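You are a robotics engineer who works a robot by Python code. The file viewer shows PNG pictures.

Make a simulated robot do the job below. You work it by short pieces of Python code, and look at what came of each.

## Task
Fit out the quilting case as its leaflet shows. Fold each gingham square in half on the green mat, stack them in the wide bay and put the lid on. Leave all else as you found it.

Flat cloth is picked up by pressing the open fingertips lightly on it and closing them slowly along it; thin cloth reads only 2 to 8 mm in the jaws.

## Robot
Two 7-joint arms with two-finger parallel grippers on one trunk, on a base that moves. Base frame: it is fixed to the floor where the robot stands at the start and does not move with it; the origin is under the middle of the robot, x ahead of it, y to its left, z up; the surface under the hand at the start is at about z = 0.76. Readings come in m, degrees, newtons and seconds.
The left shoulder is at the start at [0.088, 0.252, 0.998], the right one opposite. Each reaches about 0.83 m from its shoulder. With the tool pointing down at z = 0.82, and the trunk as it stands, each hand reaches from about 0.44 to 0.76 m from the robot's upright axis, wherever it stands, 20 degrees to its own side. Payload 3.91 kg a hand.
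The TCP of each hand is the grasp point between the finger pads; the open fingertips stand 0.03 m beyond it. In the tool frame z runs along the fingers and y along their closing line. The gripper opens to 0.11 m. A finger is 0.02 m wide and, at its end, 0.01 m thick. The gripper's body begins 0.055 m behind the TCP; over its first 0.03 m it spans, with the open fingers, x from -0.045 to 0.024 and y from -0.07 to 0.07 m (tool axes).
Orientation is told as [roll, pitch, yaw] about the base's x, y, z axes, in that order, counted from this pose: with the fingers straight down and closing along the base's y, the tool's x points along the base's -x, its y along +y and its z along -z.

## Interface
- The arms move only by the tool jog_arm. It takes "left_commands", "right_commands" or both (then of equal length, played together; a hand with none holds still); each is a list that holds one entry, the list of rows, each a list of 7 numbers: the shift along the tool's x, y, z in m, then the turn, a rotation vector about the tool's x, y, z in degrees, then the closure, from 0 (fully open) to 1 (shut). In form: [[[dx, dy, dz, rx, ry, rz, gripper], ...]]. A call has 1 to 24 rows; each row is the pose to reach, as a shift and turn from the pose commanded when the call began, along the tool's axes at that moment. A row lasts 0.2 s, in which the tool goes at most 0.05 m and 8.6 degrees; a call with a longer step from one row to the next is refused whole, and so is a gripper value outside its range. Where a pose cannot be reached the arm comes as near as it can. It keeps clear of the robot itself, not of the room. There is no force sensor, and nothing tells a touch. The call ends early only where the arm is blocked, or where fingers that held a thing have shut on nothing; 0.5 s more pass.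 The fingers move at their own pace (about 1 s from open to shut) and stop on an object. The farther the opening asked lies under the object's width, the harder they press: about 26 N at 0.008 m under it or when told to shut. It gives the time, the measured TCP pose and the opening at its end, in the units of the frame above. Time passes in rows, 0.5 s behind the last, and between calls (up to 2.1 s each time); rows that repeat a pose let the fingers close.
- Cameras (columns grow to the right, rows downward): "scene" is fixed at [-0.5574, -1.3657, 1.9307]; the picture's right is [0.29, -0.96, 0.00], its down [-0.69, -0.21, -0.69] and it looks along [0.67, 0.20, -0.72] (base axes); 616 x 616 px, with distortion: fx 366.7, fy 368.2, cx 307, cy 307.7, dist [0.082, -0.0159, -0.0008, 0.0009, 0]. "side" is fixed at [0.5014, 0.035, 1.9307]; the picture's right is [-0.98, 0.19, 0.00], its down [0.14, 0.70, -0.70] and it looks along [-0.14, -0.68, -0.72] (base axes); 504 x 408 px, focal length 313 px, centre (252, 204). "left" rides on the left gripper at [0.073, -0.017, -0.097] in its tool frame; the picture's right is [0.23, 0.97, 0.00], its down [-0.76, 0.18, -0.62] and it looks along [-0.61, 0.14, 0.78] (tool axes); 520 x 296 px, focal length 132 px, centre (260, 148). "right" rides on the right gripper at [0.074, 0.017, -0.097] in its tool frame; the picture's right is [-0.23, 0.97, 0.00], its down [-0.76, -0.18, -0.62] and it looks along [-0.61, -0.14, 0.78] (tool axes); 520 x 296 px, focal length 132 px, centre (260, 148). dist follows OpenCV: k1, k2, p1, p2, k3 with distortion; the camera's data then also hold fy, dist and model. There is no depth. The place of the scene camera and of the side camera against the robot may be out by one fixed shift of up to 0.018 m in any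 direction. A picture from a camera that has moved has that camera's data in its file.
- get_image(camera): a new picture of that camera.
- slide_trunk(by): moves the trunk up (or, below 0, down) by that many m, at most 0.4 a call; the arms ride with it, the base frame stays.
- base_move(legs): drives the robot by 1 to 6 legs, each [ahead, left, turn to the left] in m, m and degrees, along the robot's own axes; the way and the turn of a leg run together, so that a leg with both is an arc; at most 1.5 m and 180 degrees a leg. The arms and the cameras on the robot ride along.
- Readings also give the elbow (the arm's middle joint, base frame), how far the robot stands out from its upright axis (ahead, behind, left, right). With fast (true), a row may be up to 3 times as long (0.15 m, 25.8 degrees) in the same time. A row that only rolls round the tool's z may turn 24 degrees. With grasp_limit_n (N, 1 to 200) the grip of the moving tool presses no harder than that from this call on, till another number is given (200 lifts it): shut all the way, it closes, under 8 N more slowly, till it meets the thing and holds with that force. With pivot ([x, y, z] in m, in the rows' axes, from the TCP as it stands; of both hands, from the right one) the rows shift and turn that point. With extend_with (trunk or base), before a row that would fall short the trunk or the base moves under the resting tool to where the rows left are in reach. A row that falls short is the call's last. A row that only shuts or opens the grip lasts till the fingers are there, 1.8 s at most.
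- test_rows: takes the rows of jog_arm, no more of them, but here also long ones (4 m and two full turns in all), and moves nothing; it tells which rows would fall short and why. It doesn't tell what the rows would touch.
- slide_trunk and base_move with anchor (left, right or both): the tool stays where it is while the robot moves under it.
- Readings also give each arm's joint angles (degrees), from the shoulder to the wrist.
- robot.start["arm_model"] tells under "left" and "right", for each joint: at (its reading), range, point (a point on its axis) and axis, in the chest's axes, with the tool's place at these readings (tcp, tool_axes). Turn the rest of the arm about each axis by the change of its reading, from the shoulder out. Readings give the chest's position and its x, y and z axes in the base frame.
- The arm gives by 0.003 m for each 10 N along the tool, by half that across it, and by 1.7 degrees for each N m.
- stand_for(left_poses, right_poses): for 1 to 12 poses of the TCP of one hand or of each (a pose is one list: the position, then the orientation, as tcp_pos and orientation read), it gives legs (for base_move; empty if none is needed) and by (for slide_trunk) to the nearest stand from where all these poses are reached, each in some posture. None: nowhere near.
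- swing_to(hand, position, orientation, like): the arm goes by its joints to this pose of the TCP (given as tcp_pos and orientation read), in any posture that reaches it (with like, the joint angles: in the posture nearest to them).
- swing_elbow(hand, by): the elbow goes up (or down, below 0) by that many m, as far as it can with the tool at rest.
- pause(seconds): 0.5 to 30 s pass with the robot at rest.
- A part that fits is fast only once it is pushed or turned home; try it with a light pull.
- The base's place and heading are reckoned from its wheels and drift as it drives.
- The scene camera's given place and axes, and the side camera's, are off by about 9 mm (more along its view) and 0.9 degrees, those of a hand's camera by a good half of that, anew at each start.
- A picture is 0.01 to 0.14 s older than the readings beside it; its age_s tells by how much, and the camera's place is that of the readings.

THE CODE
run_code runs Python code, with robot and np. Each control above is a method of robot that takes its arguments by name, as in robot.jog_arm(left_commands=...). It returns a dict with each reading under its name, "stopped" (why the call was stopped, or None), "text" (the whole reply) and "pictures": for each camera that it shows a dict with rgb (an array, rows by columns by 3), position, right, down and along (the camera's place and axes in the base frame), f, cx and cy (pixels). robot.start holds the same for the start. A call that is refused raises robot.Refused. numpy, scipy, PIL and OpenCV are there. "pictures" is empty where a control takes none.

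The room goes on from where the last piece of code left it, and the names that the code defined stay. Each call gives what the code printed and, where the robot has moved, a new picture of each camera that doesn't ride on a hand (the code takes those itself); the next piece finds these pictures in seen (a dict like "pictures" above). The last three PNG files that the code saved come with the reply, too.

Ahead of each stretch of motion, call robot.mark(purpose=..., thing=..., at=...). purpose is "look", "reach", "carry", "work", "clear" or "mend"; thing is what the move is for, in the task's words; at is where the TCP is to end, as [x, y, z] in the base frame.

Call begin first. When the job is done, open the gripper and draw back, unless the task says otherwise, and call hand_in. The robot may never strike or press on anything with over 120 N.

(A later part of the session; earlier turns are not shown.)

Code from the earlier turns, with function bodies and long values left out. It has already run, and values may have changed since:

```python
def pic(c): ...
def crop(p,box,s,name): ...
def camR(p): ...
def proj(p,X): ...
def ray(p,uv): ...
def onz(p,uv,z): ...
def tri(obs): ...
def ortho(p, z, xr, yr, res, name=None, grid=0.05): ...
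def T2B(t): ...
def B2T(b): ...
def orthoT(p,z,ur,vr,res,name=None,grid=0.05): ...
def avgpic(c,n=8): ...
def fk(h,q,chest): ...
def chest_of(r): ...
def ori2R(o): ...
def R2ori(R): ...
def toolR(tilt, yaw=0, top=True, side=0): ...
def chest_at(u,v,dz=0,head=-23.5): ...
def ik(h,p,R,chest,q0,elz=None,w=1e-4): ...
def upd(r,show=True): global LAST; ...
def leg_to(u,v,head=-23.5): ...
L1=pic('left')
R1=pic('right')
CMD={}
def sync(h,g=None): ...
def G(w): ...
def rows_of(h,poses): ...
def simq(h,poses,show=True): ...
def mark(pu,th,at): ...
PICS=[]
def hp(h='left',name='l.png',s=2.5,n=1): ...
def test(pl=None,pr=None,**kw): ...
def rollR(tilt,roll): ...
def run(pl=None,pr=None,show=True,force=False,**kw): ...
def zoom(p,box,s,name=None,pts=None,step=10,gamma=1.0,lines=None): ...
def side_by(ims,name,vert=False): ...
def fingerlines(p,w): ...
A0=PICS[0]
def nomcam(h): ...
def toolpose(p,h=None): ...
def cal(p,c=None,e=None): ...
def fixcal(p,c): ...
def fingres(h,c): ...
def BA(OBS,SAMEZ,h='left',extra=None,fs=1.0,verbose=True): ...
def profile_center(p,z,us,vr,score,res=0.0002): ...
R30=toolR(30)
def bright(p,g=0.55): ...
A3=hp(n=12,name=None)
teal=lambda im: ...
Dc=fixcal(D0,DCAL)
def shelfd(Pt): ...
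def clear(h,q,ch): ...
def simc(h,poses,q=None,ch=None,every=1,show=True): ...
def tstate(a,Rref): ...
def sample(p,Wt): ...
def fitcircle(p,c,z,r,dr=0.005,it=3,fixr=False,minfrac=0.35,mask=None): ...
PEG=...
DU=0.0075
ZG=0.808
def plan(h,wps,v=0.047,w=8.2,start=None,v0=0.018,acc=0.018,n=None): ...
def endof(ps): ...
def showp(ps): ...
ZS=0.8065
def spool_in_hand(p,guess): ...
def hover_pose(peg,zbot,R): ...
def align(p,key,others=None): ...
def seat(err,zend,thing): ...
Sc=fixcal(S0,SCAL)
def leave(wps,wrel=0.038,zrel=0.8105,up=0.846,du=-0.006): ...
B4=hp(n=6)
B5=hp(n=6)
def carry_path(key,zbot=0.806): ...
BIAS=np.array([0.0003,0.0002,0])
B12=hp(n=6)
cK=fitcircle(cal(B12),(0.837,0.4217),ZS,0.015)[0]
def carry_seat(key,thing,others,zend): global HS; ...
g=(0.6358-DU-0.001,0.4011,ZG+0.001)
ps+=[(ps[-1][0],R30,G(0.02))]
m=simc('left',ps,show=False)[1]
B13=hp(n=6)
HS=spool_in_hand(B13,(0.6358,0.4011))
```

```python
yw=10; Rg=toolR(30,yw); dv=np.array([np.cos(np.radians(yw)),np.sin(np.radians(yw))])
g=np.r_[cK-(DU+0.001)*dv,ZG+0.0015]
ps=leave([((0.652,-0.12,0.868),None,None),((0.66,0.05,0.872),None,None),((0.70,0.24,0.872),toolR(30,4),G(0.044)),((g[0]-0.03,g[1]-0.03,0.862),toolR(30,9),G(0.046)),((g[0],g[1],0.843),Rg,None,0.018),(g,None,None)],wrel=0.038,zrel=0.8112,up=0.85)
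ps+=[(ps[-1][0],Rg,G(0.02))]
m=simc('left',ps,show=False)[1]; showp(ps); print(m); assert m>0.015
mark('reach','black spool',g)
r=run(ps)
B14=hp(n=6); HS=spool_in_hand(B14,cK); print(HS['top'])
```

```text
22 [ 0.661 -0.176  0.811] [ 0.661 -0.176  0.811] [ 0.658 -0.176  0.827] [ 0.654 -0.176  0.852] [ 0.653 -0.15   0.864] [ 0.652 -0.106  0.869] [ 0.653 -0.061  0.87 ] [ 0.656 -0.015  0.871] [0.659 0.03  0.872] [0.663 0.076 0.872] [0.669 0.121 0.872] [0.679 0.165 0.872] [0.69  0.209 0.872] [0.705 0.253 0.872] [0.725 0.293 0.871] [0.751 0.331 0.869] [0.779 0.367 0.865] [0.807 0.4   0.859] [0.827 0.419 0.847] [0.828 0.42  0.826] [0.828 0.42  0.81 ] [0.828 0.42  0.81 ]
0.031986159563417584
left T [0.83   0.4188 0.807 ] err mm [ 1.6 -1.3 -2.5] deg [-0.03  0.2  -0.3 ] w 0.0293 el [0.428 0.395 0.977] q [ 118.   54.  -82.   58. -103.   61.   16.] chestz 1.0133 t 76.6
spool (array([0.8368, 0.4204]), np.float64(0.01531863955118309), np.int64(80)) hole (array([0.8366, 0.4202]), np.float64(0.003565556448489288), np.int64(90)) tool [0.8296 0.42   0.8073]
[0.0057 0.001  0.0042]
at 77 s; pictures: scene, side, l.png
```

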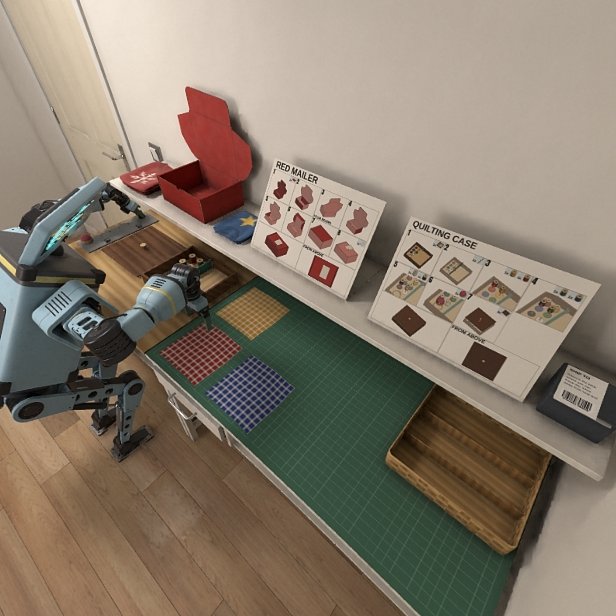

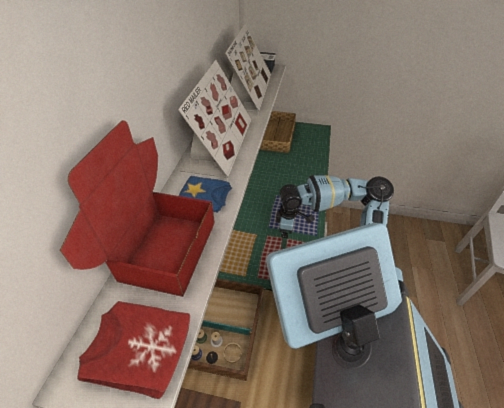

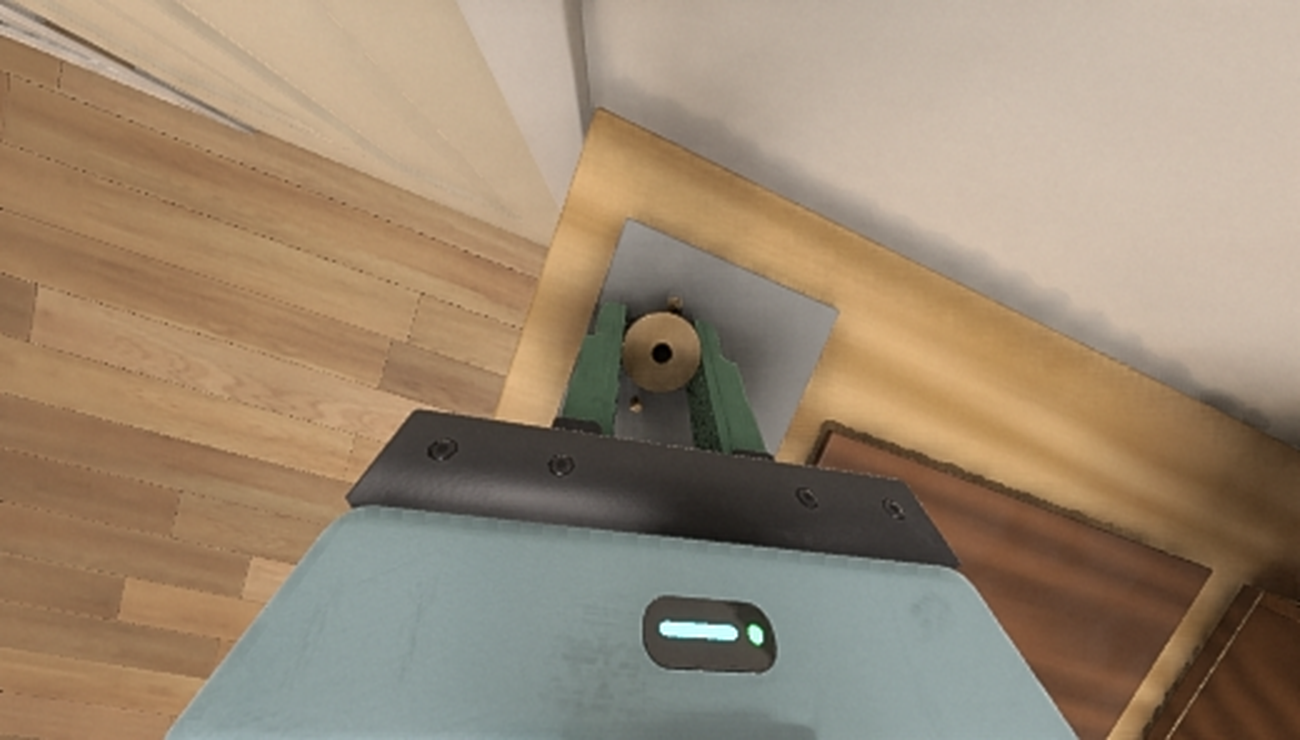

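```python
def tops(p,keys='RYBG'):
    a=cal(p); o={}
    for k in keys:
        f=fitcircle(a,PEG[k],0.8105,0.015,minfrac=0.5)
        if f: o[k]=f[0]
    return o
pw=PICS[-3]; tw=tops(pw); kd=fitcircle(cal(pw),PEG['K'],0.7705,0.021)[0]; print({k:((v-PEG[k])*1000).round(1) for k,v in tw.items()},kd)
c0=B2T(CMD['left']['p']); hv=hover_pose(kd,0.806,R30)+[0.0008,0.0002,0]
ps=plan('left',[((c0[0]-0.001,c0[1]-0.002,0.848),Rg,None,0.026),((0.765,0.35,0.870),toolR(30,7),None),((0.68,0.17,0.877),toolR(30,2),None),((0.658,-0.06,0.877),R30,None),((hv[0]-0.001,hv[1]+0.003,0.864),R30,None,0.022),(hv,R30,None)],v0=0.01)
m=simc('left',ps,show=False)[1]; showp(ps); print(m); assert m>0.012
mark('carry','black spool',hv); run(ps)
B15=hp(n=6); tn=tops(B15); d=np.array([tn[k]-tw[k] for k in tn if k in tw]); print(d*1000)
e0,bot=align(B15,'K',['K']); err=kd+d.mean(0)-bot[:2]; print('err',err*1000)
```

```text
{'R': array([-1.7,  1.2]), 'Y': array([-1.5,  0.5]), 'B': array([-1.7,  0.8]), 'G': array([-1.9,  1.3])} [ 0.6666 -0.1189]
16 [0.828 0.42  0.828] [0.823 0.413 0.854] [0.796 0.386 0.865] [0.766 0.351 0.87 ] [0.74  0.312 0.873] [0.717 0.272 0.875] [0.697 0.23  0.876] [0.683 0.185 0.877] [0.675 0.139 0.877] [0.669 0.093 0.877] [0.664 0.047 0.877] [0.66  0.001 0.877] [ 0.658 -0.046  0.877] [ 0.658 -0.09   0.874] [ 0.659 -0.116  0.862] [ 0.66  -0.118  0.846]
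0.030174256578499224
left T [ 0.6598 -0.1189  0.8451] err mm [-0.4 -1.1 -0.6] deg [-0.17  0.3  -0.4 ] w 0.0293 el [0.54  0.19  0.998] q [ 125.   13.  -88.  104. -120.   92.   89.] chestz 1.0128 t 80.2
[[-0.1096 -0.1486]
 [-0.1228  0.1484]
 [ 0.0435  0.1447]
 [ 0.0842  0.3922]]
 spool top moved in hand [0.1 0. ] r 0.0154
 bottom [ 0.6668 -0.1187  0.8056] to go mm [ 1.8 -0.7] axis [0.0024 0.0036 1.    ]
err [-0.1632 -0.0548]
at 80 s; pictures: scene, side, l.png
```

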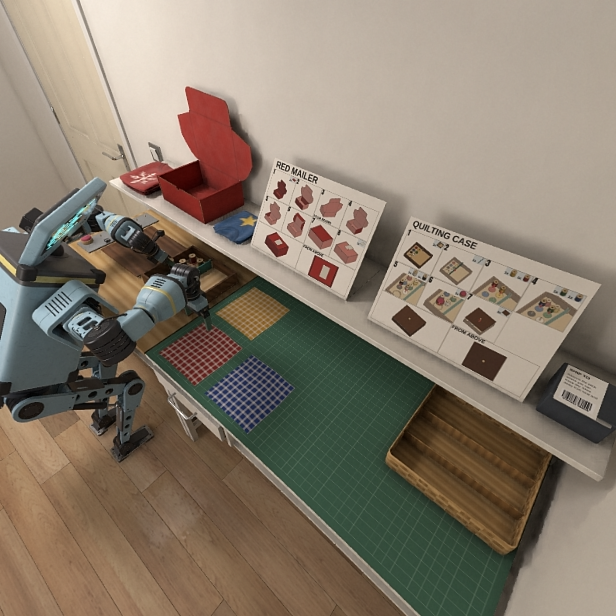

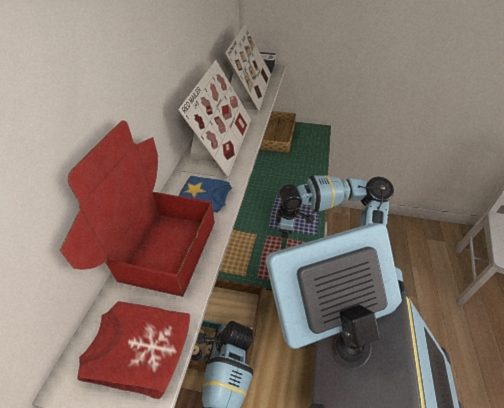

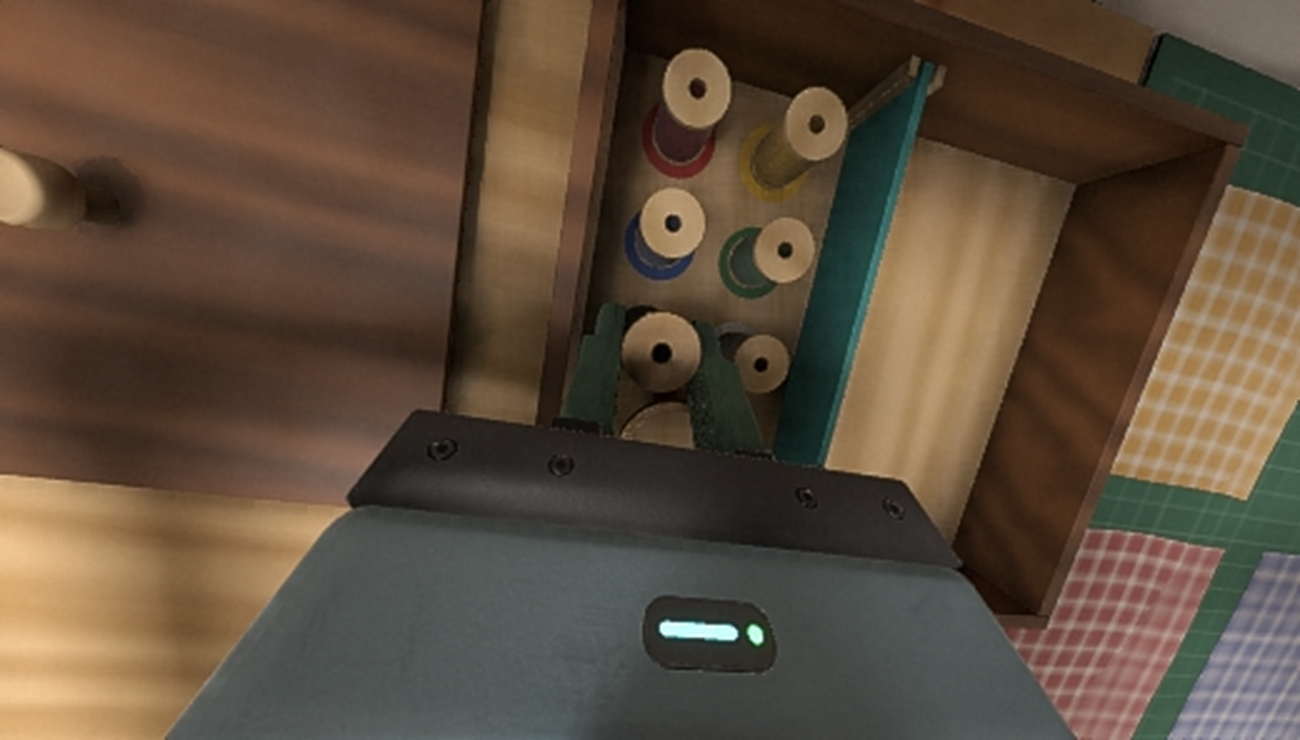

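```python
seat(err,0.8075,'black spool'); B16=hp(n=6,name=None); align(B16,'K',['K'])
S1=avgpic('scene',10)
side_by([zoom(B4,(185,85,245,145),9,step=0),zoom(B5,(165,75,240,145),8,step=0),zoom(S1,(72,226,102,256),18,step=0)],'a.png')
for nm,p in [('B4',B4),('B5',B5)]:
    a=cal(p)
    for z in [0.775,0.785,0.795]:
        print(nm,z,fitcircle(a,(0.532,0.418),z,0.027,dr=0.004,minfrac=0.2,mask=lambda th:np.sin(th)<0.2))
for nm,p in [('A3',A3),('L1',L1),('A0',A0),('R1',R1)]:
    if nm!='R1':
      a=cal(p)
      for z in [0.778]:
        print(nm,z,fitcircle(a,(0.602,-0.147),z,0.032,dr=0.005,minfrac=0.2),fitcircle(a,(0.602,-0.147),z,0.029,dr=0.003,minfrac=0.2))
side_by([orthoT(bright(cal(p)),0.778,(0.55,0.65),(-0.2,-0.1),0.0002,grid=0.01) for p in (A3,L1,A0)],'b.png')
```

```text
left T [ 0.6597 -0.1183  0.8086] err mm [-0.4 -0.5  1.1] deg [-0.26  0.2  -0.45] w 0.0293 el [0.54  0.191 0.977] q [ 122.   14.  -90.  104. -124.   90.   90.] chestz 1.0128 t 81.6
 spool top moved in hand [ 0.2 -0. ] r 0.0154
 bottom [ 0.6665 -0.1184  0.769 ] to go mm [ 2.  -0.9] axis [0.0003 0.0045 1.    ]
B4 0.775 (array([0.5307, 0.4217]), np.float64(0.02781437209910779), np.int64(39))
B4 0.785 (array([0.5303, 0.4195]), np.float64(0.02649035639107786), np.int64(37))
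B4 0.795 (array([0.5308, 0.4167]), np.float64(0.026221689080194642), np.int64(31))
B5 0.775 (array([0.5319, 0.4218]), np.float64(0.026763478800616396), np.int64(41))
B5 0.785 (array([0.5312, 0.4187]), np.float64(0.027084587954935256), np.int64(46))
B5 0.795 (array([0.5308, 0.4159]), np.float64(0.02567033926860968), np.int64(47))
A3 0.778 (array([ 0.6012, -0.1447]), np.float64(0.030870615668118863), np.int64(47)) (array([ 0.6024, -0.1476]), np.float64(0.02795868179901673), np.int64(61))
L1 0.778 (array([ 0.6017, -0.1496]), np.float64(0.030967539474787475), np.int64(61)) (array([ 0.604 , -0.1478]), np.float64(0.028197465232104518), np.int64(65))
A0 0.778 (array([ 0.6013, -0.1479]), np.float64(0.03095951214493833), np.int64(62)) (array([ 0.604 , -0.1465]), np.float64(0.02815169778874022), np.int64(77))
at 82 s; pictures: scene, side, a.png, b.png
```

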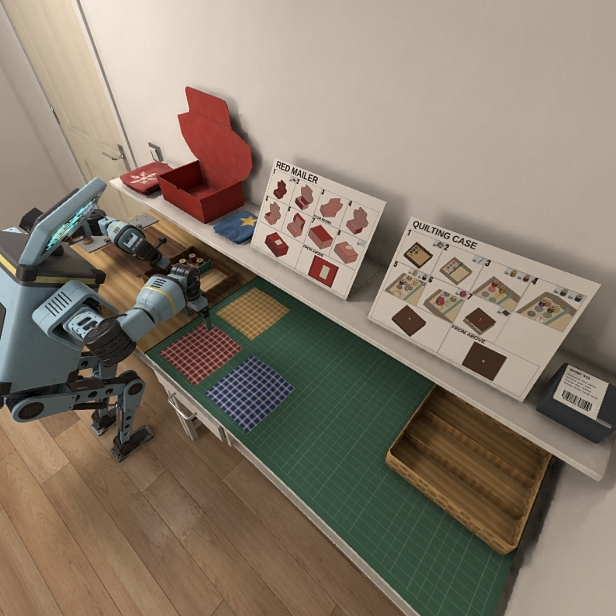

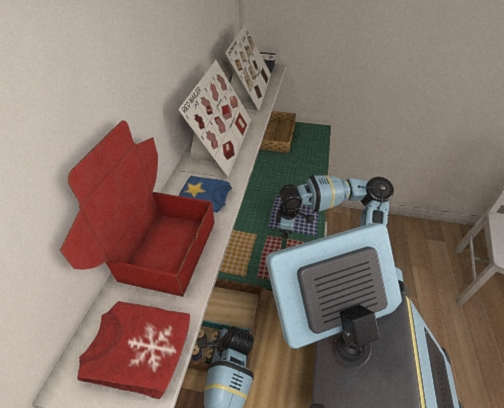

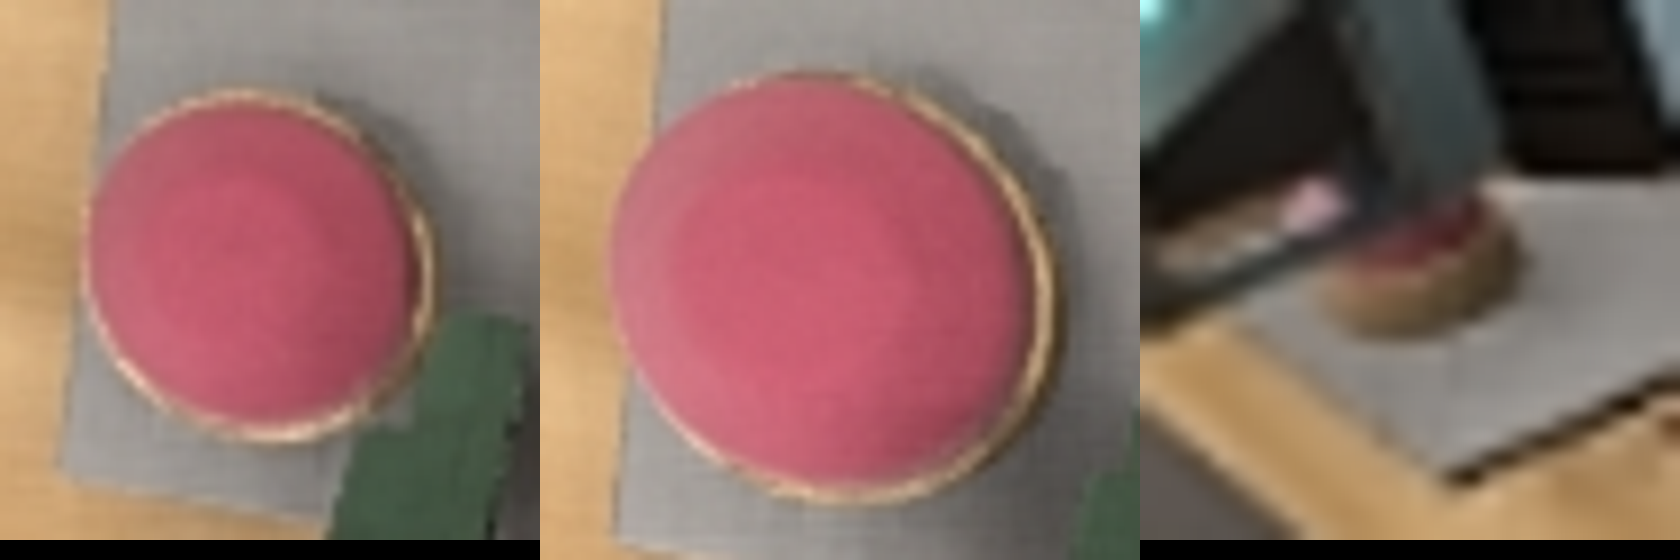

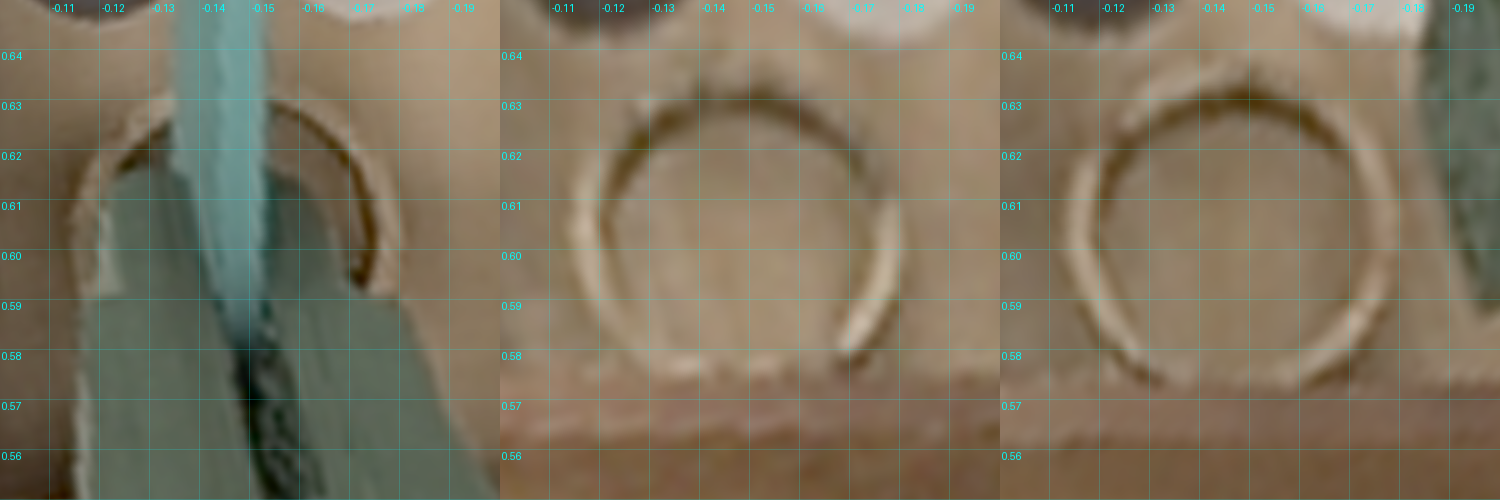

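```python
R15=toolR(15); cP=np.array([0.531,0.419])
g=np.array([cP[0]-0.008,cP[1],0.8065])
ps=leave([((0.645,-0.07,0.868),None,None),((0.60,0.10,0.870),toolR(25),G(0.055)),((0.55,0.29,0.866),toolR(19),G(0.072)),((g[0]+0.003,g[1]-0.025,0.856),toolR(16),G(0.074)),((g[0],g[1],0.836),R15,None,0.018),(g,None,None)],wrel=0.037,zrel=0.8082,up=0.85)
ps+=[(ps[-1][0],R15,G(0.04))]
m=simc('left',ps,show=False)[1]; showp(ps); print(m); assert m>0.015
mark('reach','pincushion',g)
r=run(ps)
B17=hp(n=6); a=cal(B17); print(B2T(a['tp']))
orthoT(a,0.785,(0.48,0.58),(0.36,0.48),0.0002,'a.png',grid=0.01)
print(fitcircle(a,cP,0.785,0.027,dr=0.002,minfrac=0.2),fitcircle(a,cP,0.79,0.0245,dr=0.002,minfrac=0.2))
```

```text
20 [ 0.66  -0.118  0.808] [ 0.66  -0.118  0.808] [ 0.658 -0.118  0.824] [ 0.654 -0.118  0.85 ] [ 0.649 -0.096  0.864] [ 0.641 -0.054  0.868] [ 0.63  -0.009  0.869] [0.618 0.035 0.87 ] [0.606 0.078 0.87 ] [0.594 0.122 0.87 ] [0.582 0.167 0.869] [0.57  0.211 0.869] [0.559 0.255 0.867] [0.548 0.299 0.866] [0.537 0.343 0.863] [0.527 0.387 0.857] [0.523 0.415 0.843] [0.523 0.419 0.823] [0.523 0.419 0.806] [0.523 0.419 0.806]
0.060297611063098805
left T [0.5249 0.4194 0.8053] err mm [ 1.9  0.4 -1.2] deg [-0.19  0.2  -0.25] w 0.0521 el [0.173 0.477 1.009] q [118. 102. -86. 117. -94.  72.  17.] chestz 1.0136 t 86.8
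[0.5247 0.4206 0.8055]
(array([0.5295, 0.4193]), np.float64(0.027354852204124754), np.int64(49)) (array([0.531 , 0.4192]), np.float64(0.02552378969032571), np.int64(61))
at 87 s; pictures: scene, side, l.png, a.png
```

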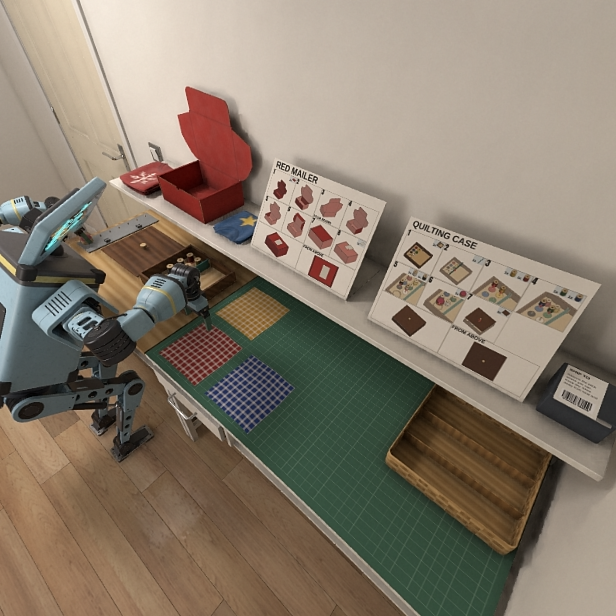

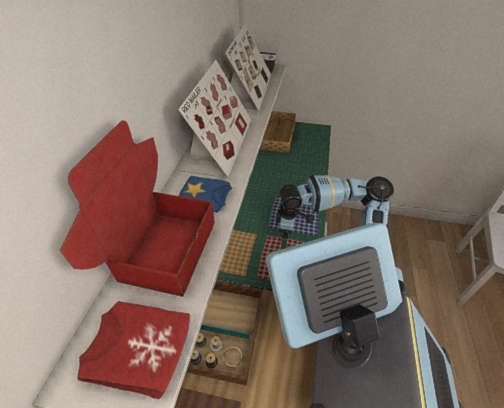

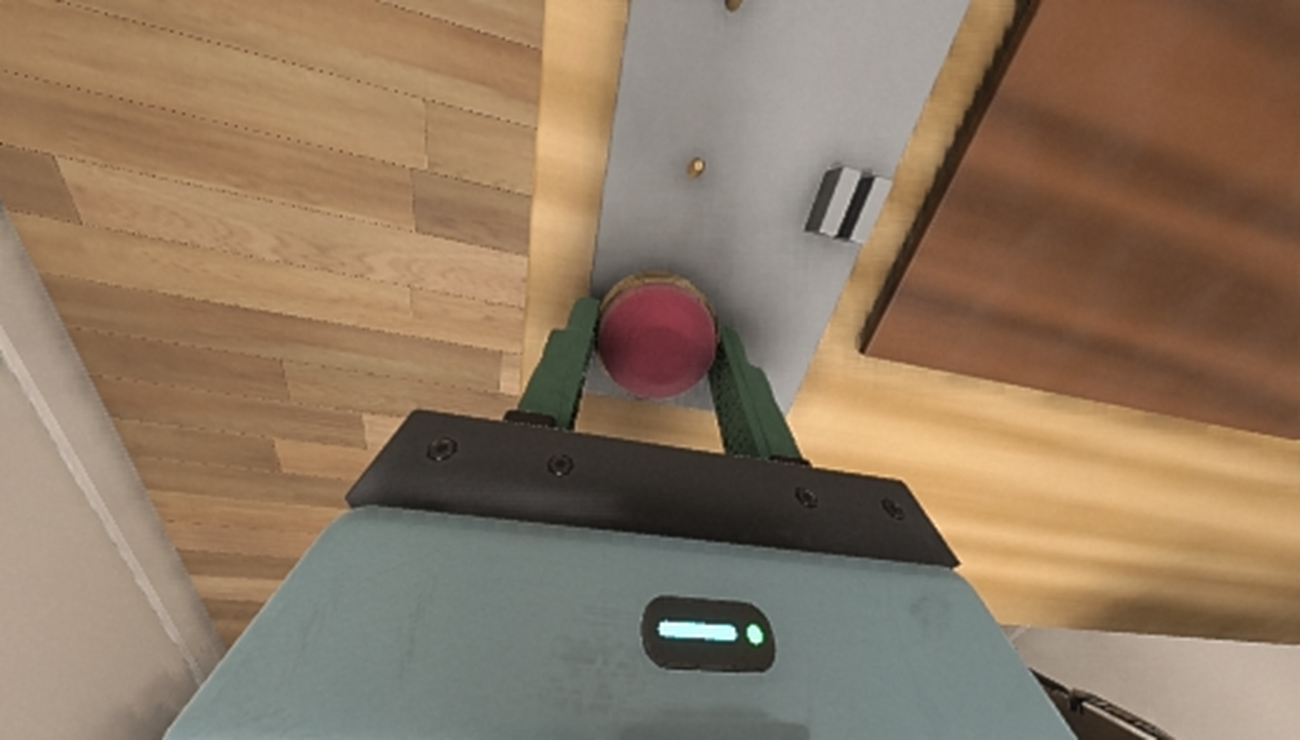

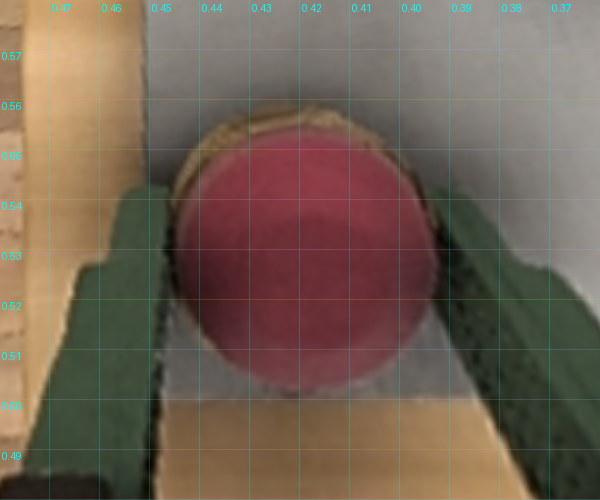

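```python
PC=a['tR'].T@(T2B([0.5307,0.4200,0.7665])-a['tp'])
for nm,p in [('A3',A3),('L1',L1),('A0',A0)]:
    q=cal(p); print(nm,fitcircle(q,(0.602,-0.147),0.7775,0.0285,dr=0.002,minfrac=0.2),fitcircle(q,PEG['K'],0.7705,0.021)[0])
hv=np.array([0.6005,-0.1472,0.797])-B2T(R15@PC)+[0.0005,0.0003,0]
c0=B2T(CMD['left']['p'])
ps=plan('left',[((c0[0]+0.001,c0[1]-0.004,0.842),None,None,0.028),((0.54,0.33,0.868),None,None),((0.575,0.10,0.876),None,None),((0.592,-0.08,0.877),None,None),((hv[0],hv[1]+0.004,0.862),None,None,0.022),(hv,None,None)],v0=0.01)
m=simc('left',ps,show=False)[1]; showp(ps); print(m); assert m>0.012
mark('carry','pincushion',hv); run(ps)
B18=hp(n=8); a=cal(B18); tn=tops(B18,'BGKW'); print({k:((v-PEG[k])*1000).round(1) for k,v in tn.items()})
print('bottom',B2T(a['tp']+a['tR']@PC))
orthoT(bright(a),0.7775,(0.54,0.70),(-0.22,-0.07),0.0002,'a.png',grid=0.01)
```

```text
A3 (array([ 0.6028, -0.1476]), np.float64(0.027660698363646968), np.int64(52)) [ 0.6681 -0.1191]
L1 (array([ 0.6043, -0.1477]), np.float64(0.0279810141437944), np.int64(54)) [ 0.6694 -0.1194]
A0 (array([ 0.6043, -0.1466]), np.float64(0.02800106235559251), np.int64(64)) [ 0.6692 -0.1184]
16 [0.523 0.418 0.825] [0.526 0.406 0.851] [0.533 0.366 0.863] [0.541 0.321 0.869] [0.549 0.276 0.871] [0.557 0.231 0.873] [0.564 0.185 0.875] [0.57  0.14  0.876] [0.576 0.094 0.876] [0.581 0.048 0.876] [0.586 0.002 0.877] [ 0.59  -0.044  0.877] [ 0.593 -0.09   0.877] [ 0.594 -0.129  0.87 ] [ 0.595 -0.145  0.852] [ 0.595 -0.147  0.836]
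0.052714601654477555
left T [ 0.5945 -0.1468  0.8356] err mm [-0.4 -0.2 -0.3] deg [-0.39  0.3  -0.2 ] w 0.0521 el [0.543 0.163 1.005] q [ 126.    9.  -87.  103. -104.   93.   94.] chestz 1.0138 t 90.5
{}
bottom [ 0.6002 -0.1463  0.7969]
at 90 s; pictures: scene, side, l.png, a.png
```

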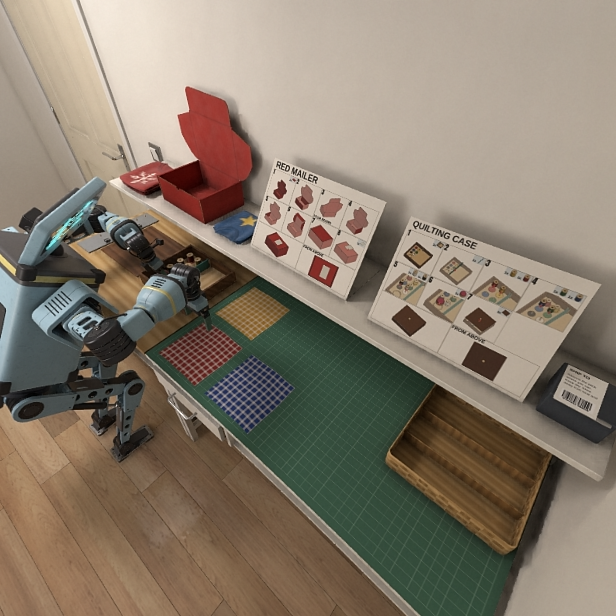

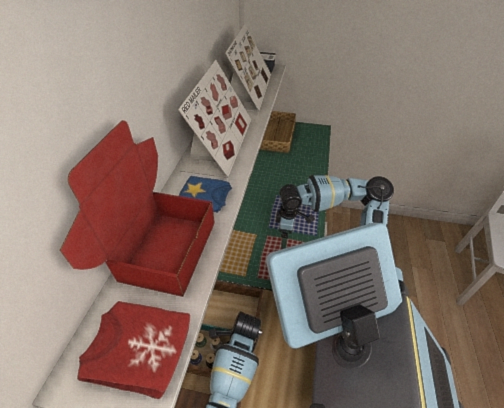

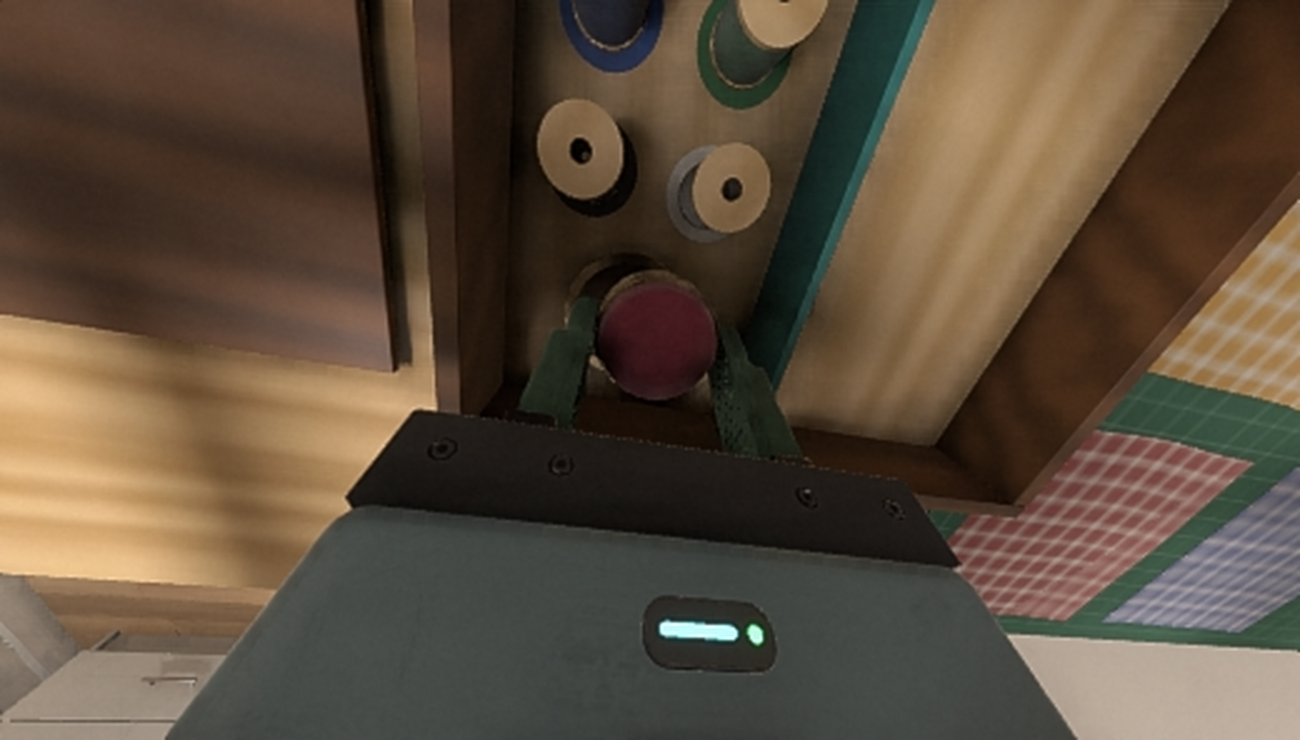

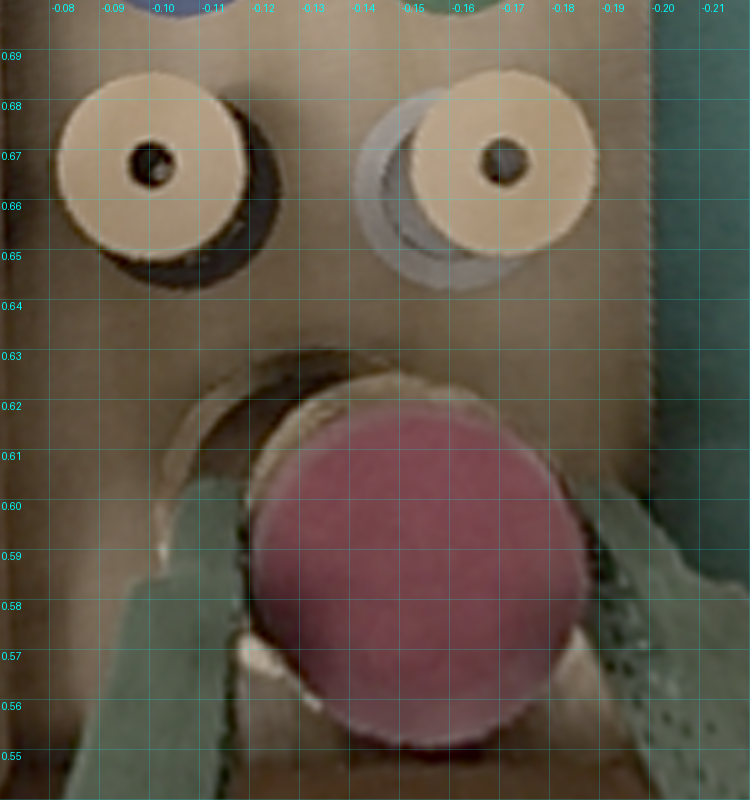

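```python
a=cal(B18)
kK=fitcircle(a,(0.662,-0.106),0.7705,0.021,minfrac=0.2,mask=lambda th:(np.cos(th)<0.3)&(np.sin(th)<0.3)); kW=fitcircle(a,(0.663,-0.162),0.7705,0.021,minfrac=0.2,mask=lambda th:(np.cos(th)<-0.6)|(np.sin(th)>0.5))
print(kK,kW)
print(fitcircle(a,(0.662,-0.106),0.8105,0.015),fitcircle(a,(0.663,-0.163),0.8105,0.015))
for k,c0 in [('B',(0.72,-0.106)),('G',(0.72,-0.163))]: print(k,fitcircle(a,c0,0.7705,0.021,minfrac=0.2,mask=lambda th:np.cos(th)<0.1))
print('ring outer',fitcircle(a,(0.597,-0.135),0.7775,0.0325,dr=0.002,minfrac=0.15,mask=lambda th:(np.sin(th)>-0.1)&(np.cos(th)>-0.3)))
print('ring inner',fitcircle(a,(0.597,-0.135),0.7775,0.028,dr=0.002,minfrac=0.1,mask=lambda th:(np.sin(th)>-0.05)&(np.cos(th)>0.3)))
orthoT(bright(a),0.823,(0.50,0.80),(-0.42,-0.02),0.0003,'a.png',grid=0.01)
```

```text
(array([ 0.6627, -0.1055]), np.float64(0.020577462749859735), np.int64(31)) (array([ 0.6631, -0.1623]), np.float64(0.02097945848483112), np.int64(49))
(array([ 0.662 , -0.1051]), np.float64(0.015215556602857313), np.int64(90)) (array([ 0.6625, -0.1621]), np.float64(0.014974895355574915), np.int64(88))
B (array([ 0.7194, -0.1049]), np.float64(0.020592915438453343), np.int64(43))
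G (array([ 0.7199, -0.1618]), np.float64(0.02064632560740695), np.int64(47))
ring outer (array([ 0.5968, -0.1343]), np.float64(0.03335350937451342), np.int64(21))
ring inner None
at 90 s; pictures: a.png
```

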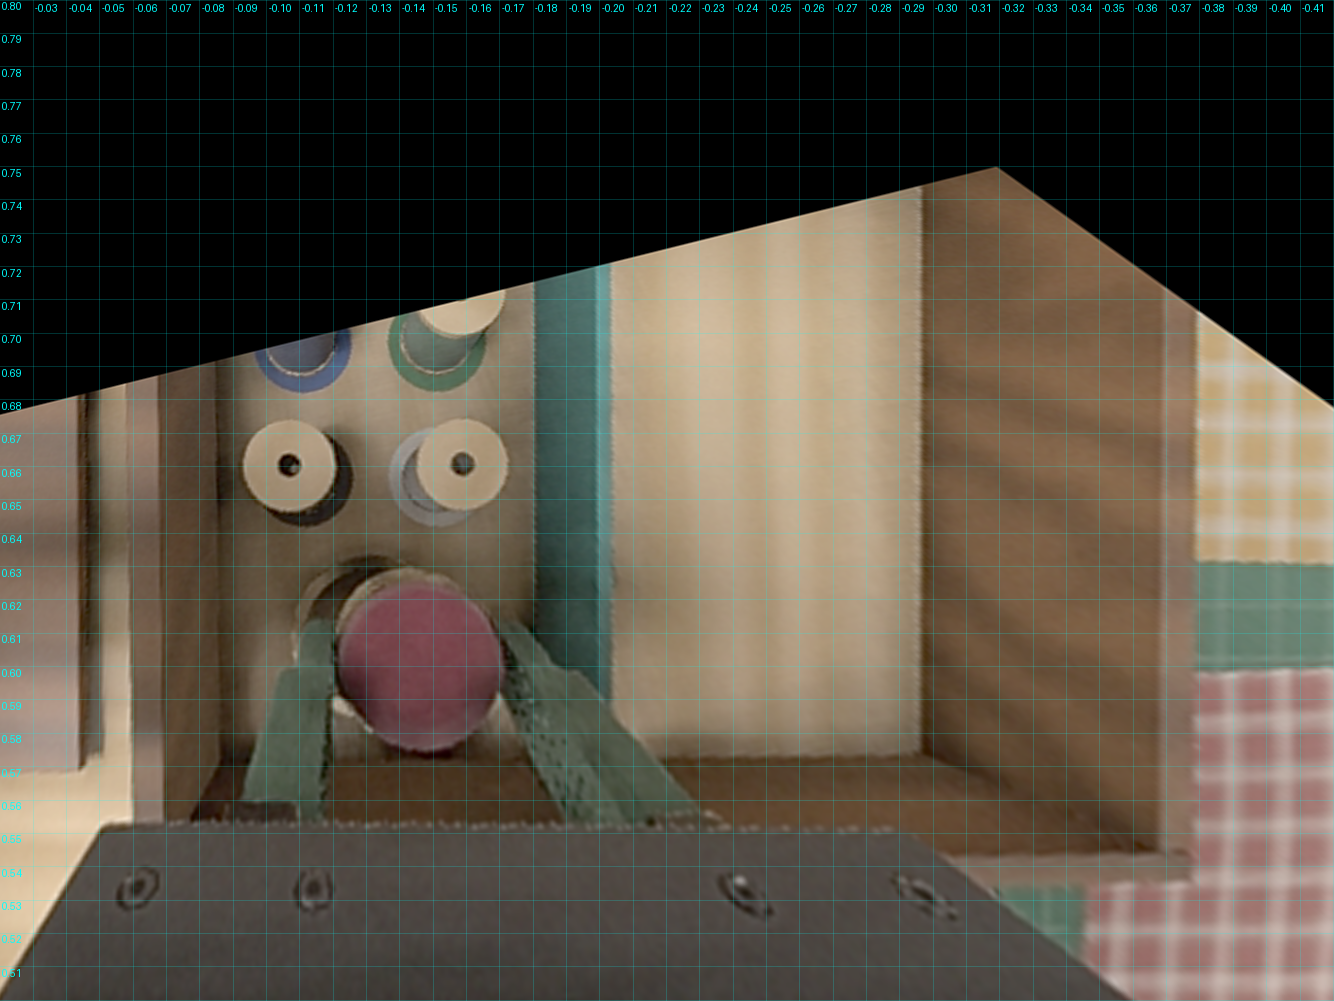

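```python
c0=B2T(CMD['left']['p']); t=c0+[-0.0024,0.0117,0]
ps=plan('left',[((t[0],t[1],0.828),None,None,0.005),((t[0],t[1],0.818),None,None,0.005),((t[0],t[1],0.8085),None,None,0.004)],v=0.009,v0=0.005,acc=0.006)
showp(ps); mark('work','pincushion',(t[0],t[1],0.8085)); run(ps)
B19=hp(n=8); a=cal(B19); print('bottom',B2T(a['tp']+a['tR']@PC))
orthoT(bright(a),0.7775,(0.54,0.70),(-0.22,-0.07),0.0002,'a.png',grid=0.01)
```

```text
5 [ 0.593 -0.14   0.834] [ 0.592 -0.135  0.828] [ 0.592 -0.135  0.821] [ 0.592 -0.135  0.815] [ 0.592 -0.135  0.808]
left T [ 0.5914 -0.1349  0.8128] err mm [-1.1  0.   4.3] deg [ 0.   0.1 -0.3] w 0.0521 el [0.542 0.174 0.992] q [ 124.   11.  -89.  106. -106.   92.   95.] chestz 1.0141 t 91.7
bottom [ 0.5974 -0.1343  0.7743]
at 92 s; pictures: scene, side, l.png, a.png
```

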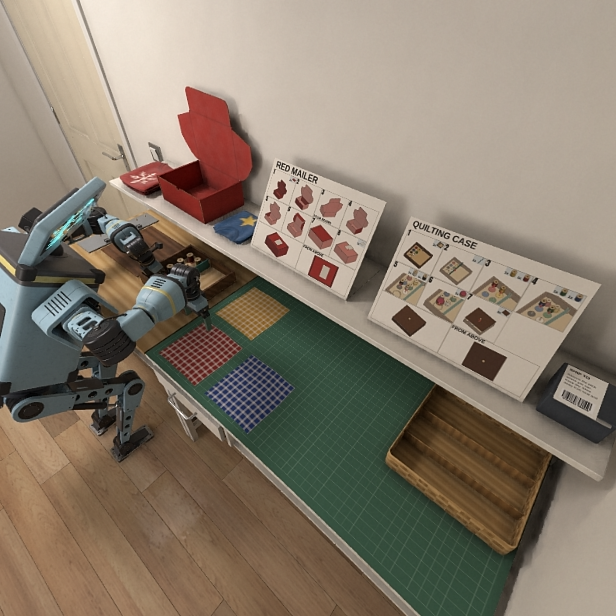

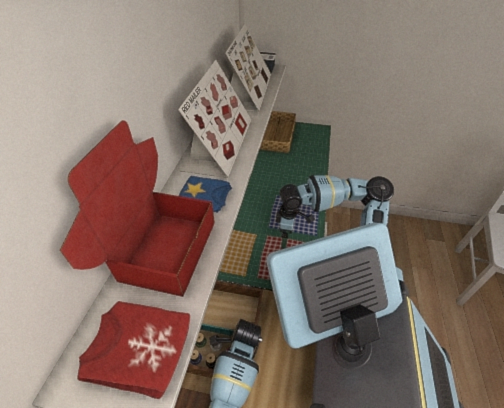

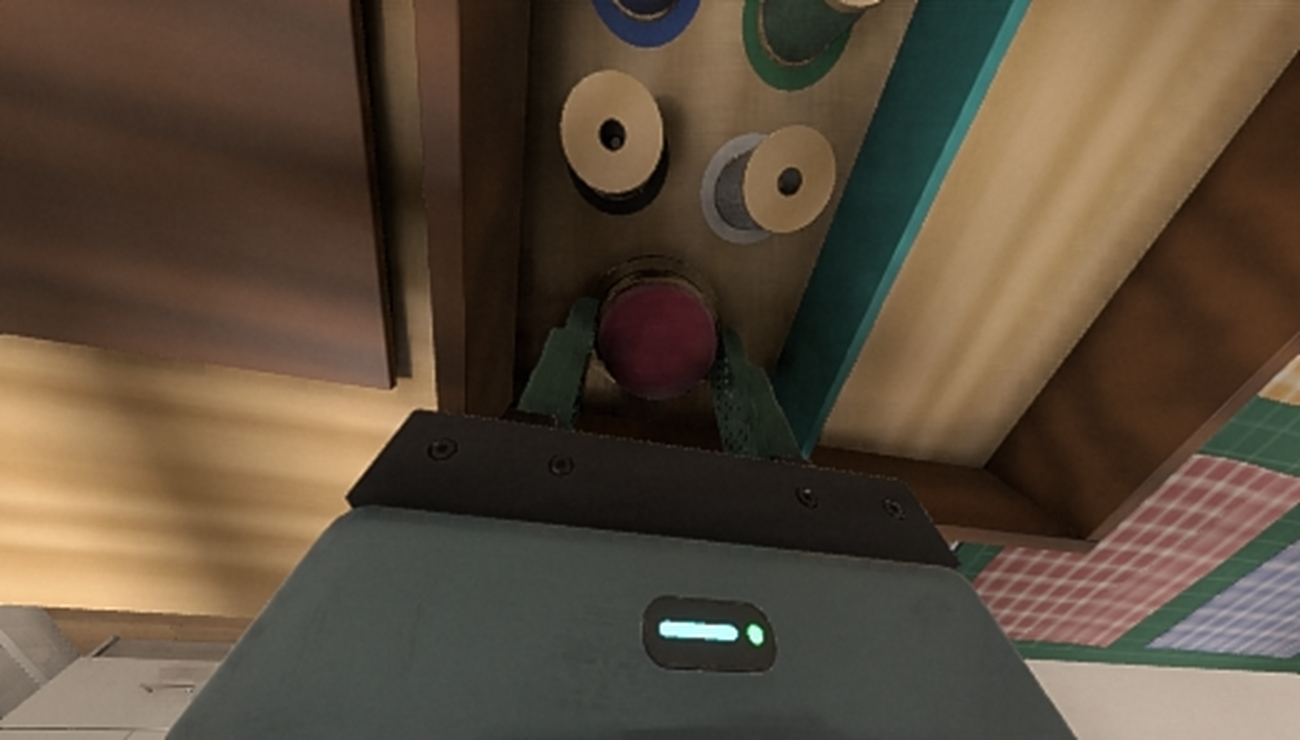

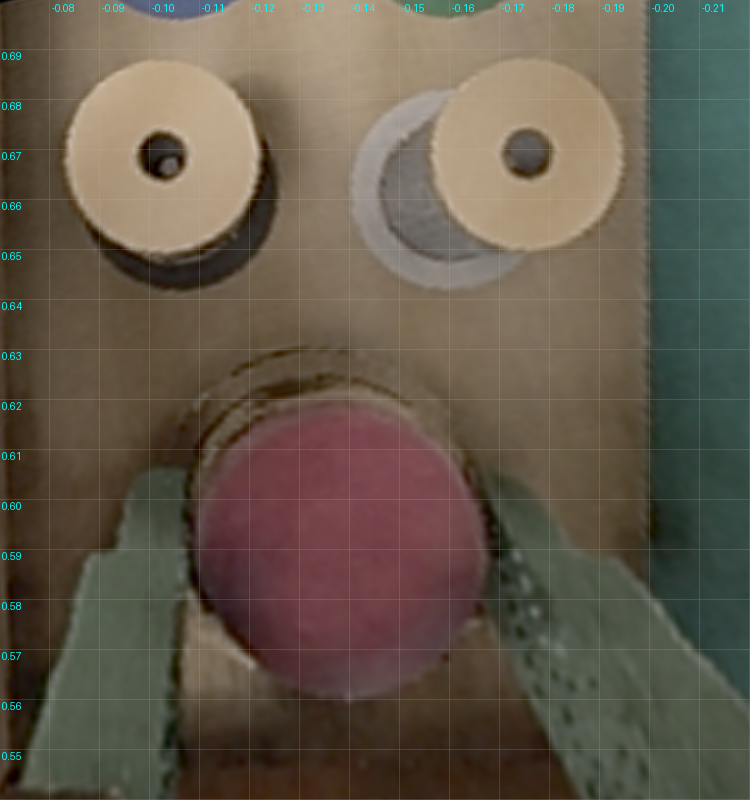

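```python
c0=B2T(CMD['left']['p']); p=T2B((c0[0],c0[1],0.8135))
rel=[(p,R15,CMD['left']['g']),(p,R15,G(0.064))]
ps=rel+plan('left',[((c0[0],c0[1],0.862),None,None,0.025),((c0[0]-0.012,c0[1]-0.012,0.885),None,None)],start=endof(rel),v0=0.008)
showp(ps); mark('clear','pincushion',B2T(ps[-1][0])); run(ps)
B20=hp(n=8); a=cal(B20)
side_by([orthoT(bright(a),0.7775,(0.54,0.66),(-0.2,-0.07),0.0002,grid=0.01),orthoT(bright(a),0.789,(0.54,0.66),(-0.2,-0.07),0.0002,grid=0.01)],'a.png')
print('chair',B2T(onz(Dc,(462,302),0)),B2T(onz(Dc,(457,245),0.45)),'basket',B2T(onz(Sc,(386,455),0.83)))
orthoT(R1,0.767,(0.30,0.72),(-1.02,-0.40),0.0004,'b.png',grid=0.05)
```

```text
6 [ 0.592 -0.135  0.814] [ 0.592 -0.135  0.814] [ 0.592 -0.135  0.827] [ 0.592 -0.135  0.854] [ 0.588 -0.14   0.876] [ 0.58  -0.147  0.885]
left T [ 0.5805 -0.1467  0.8856] err mm [0.  0.2 0.6] deg [ 0.1   0.2  -0.17] w 0.0642 el [0.542 0.159 1.031] q [130.   8. -83. 104. -99.  98.  95.] chestz 1.0141 t 93.6
chair [-0.6869 -1.0189  0.    ] [-0.4804 -1.1038  0.45  ] basket [ 0.5469 -1.3646  0.83  ]
at 94 s; pictures: scene, side, l.png, a.png, b.png
```

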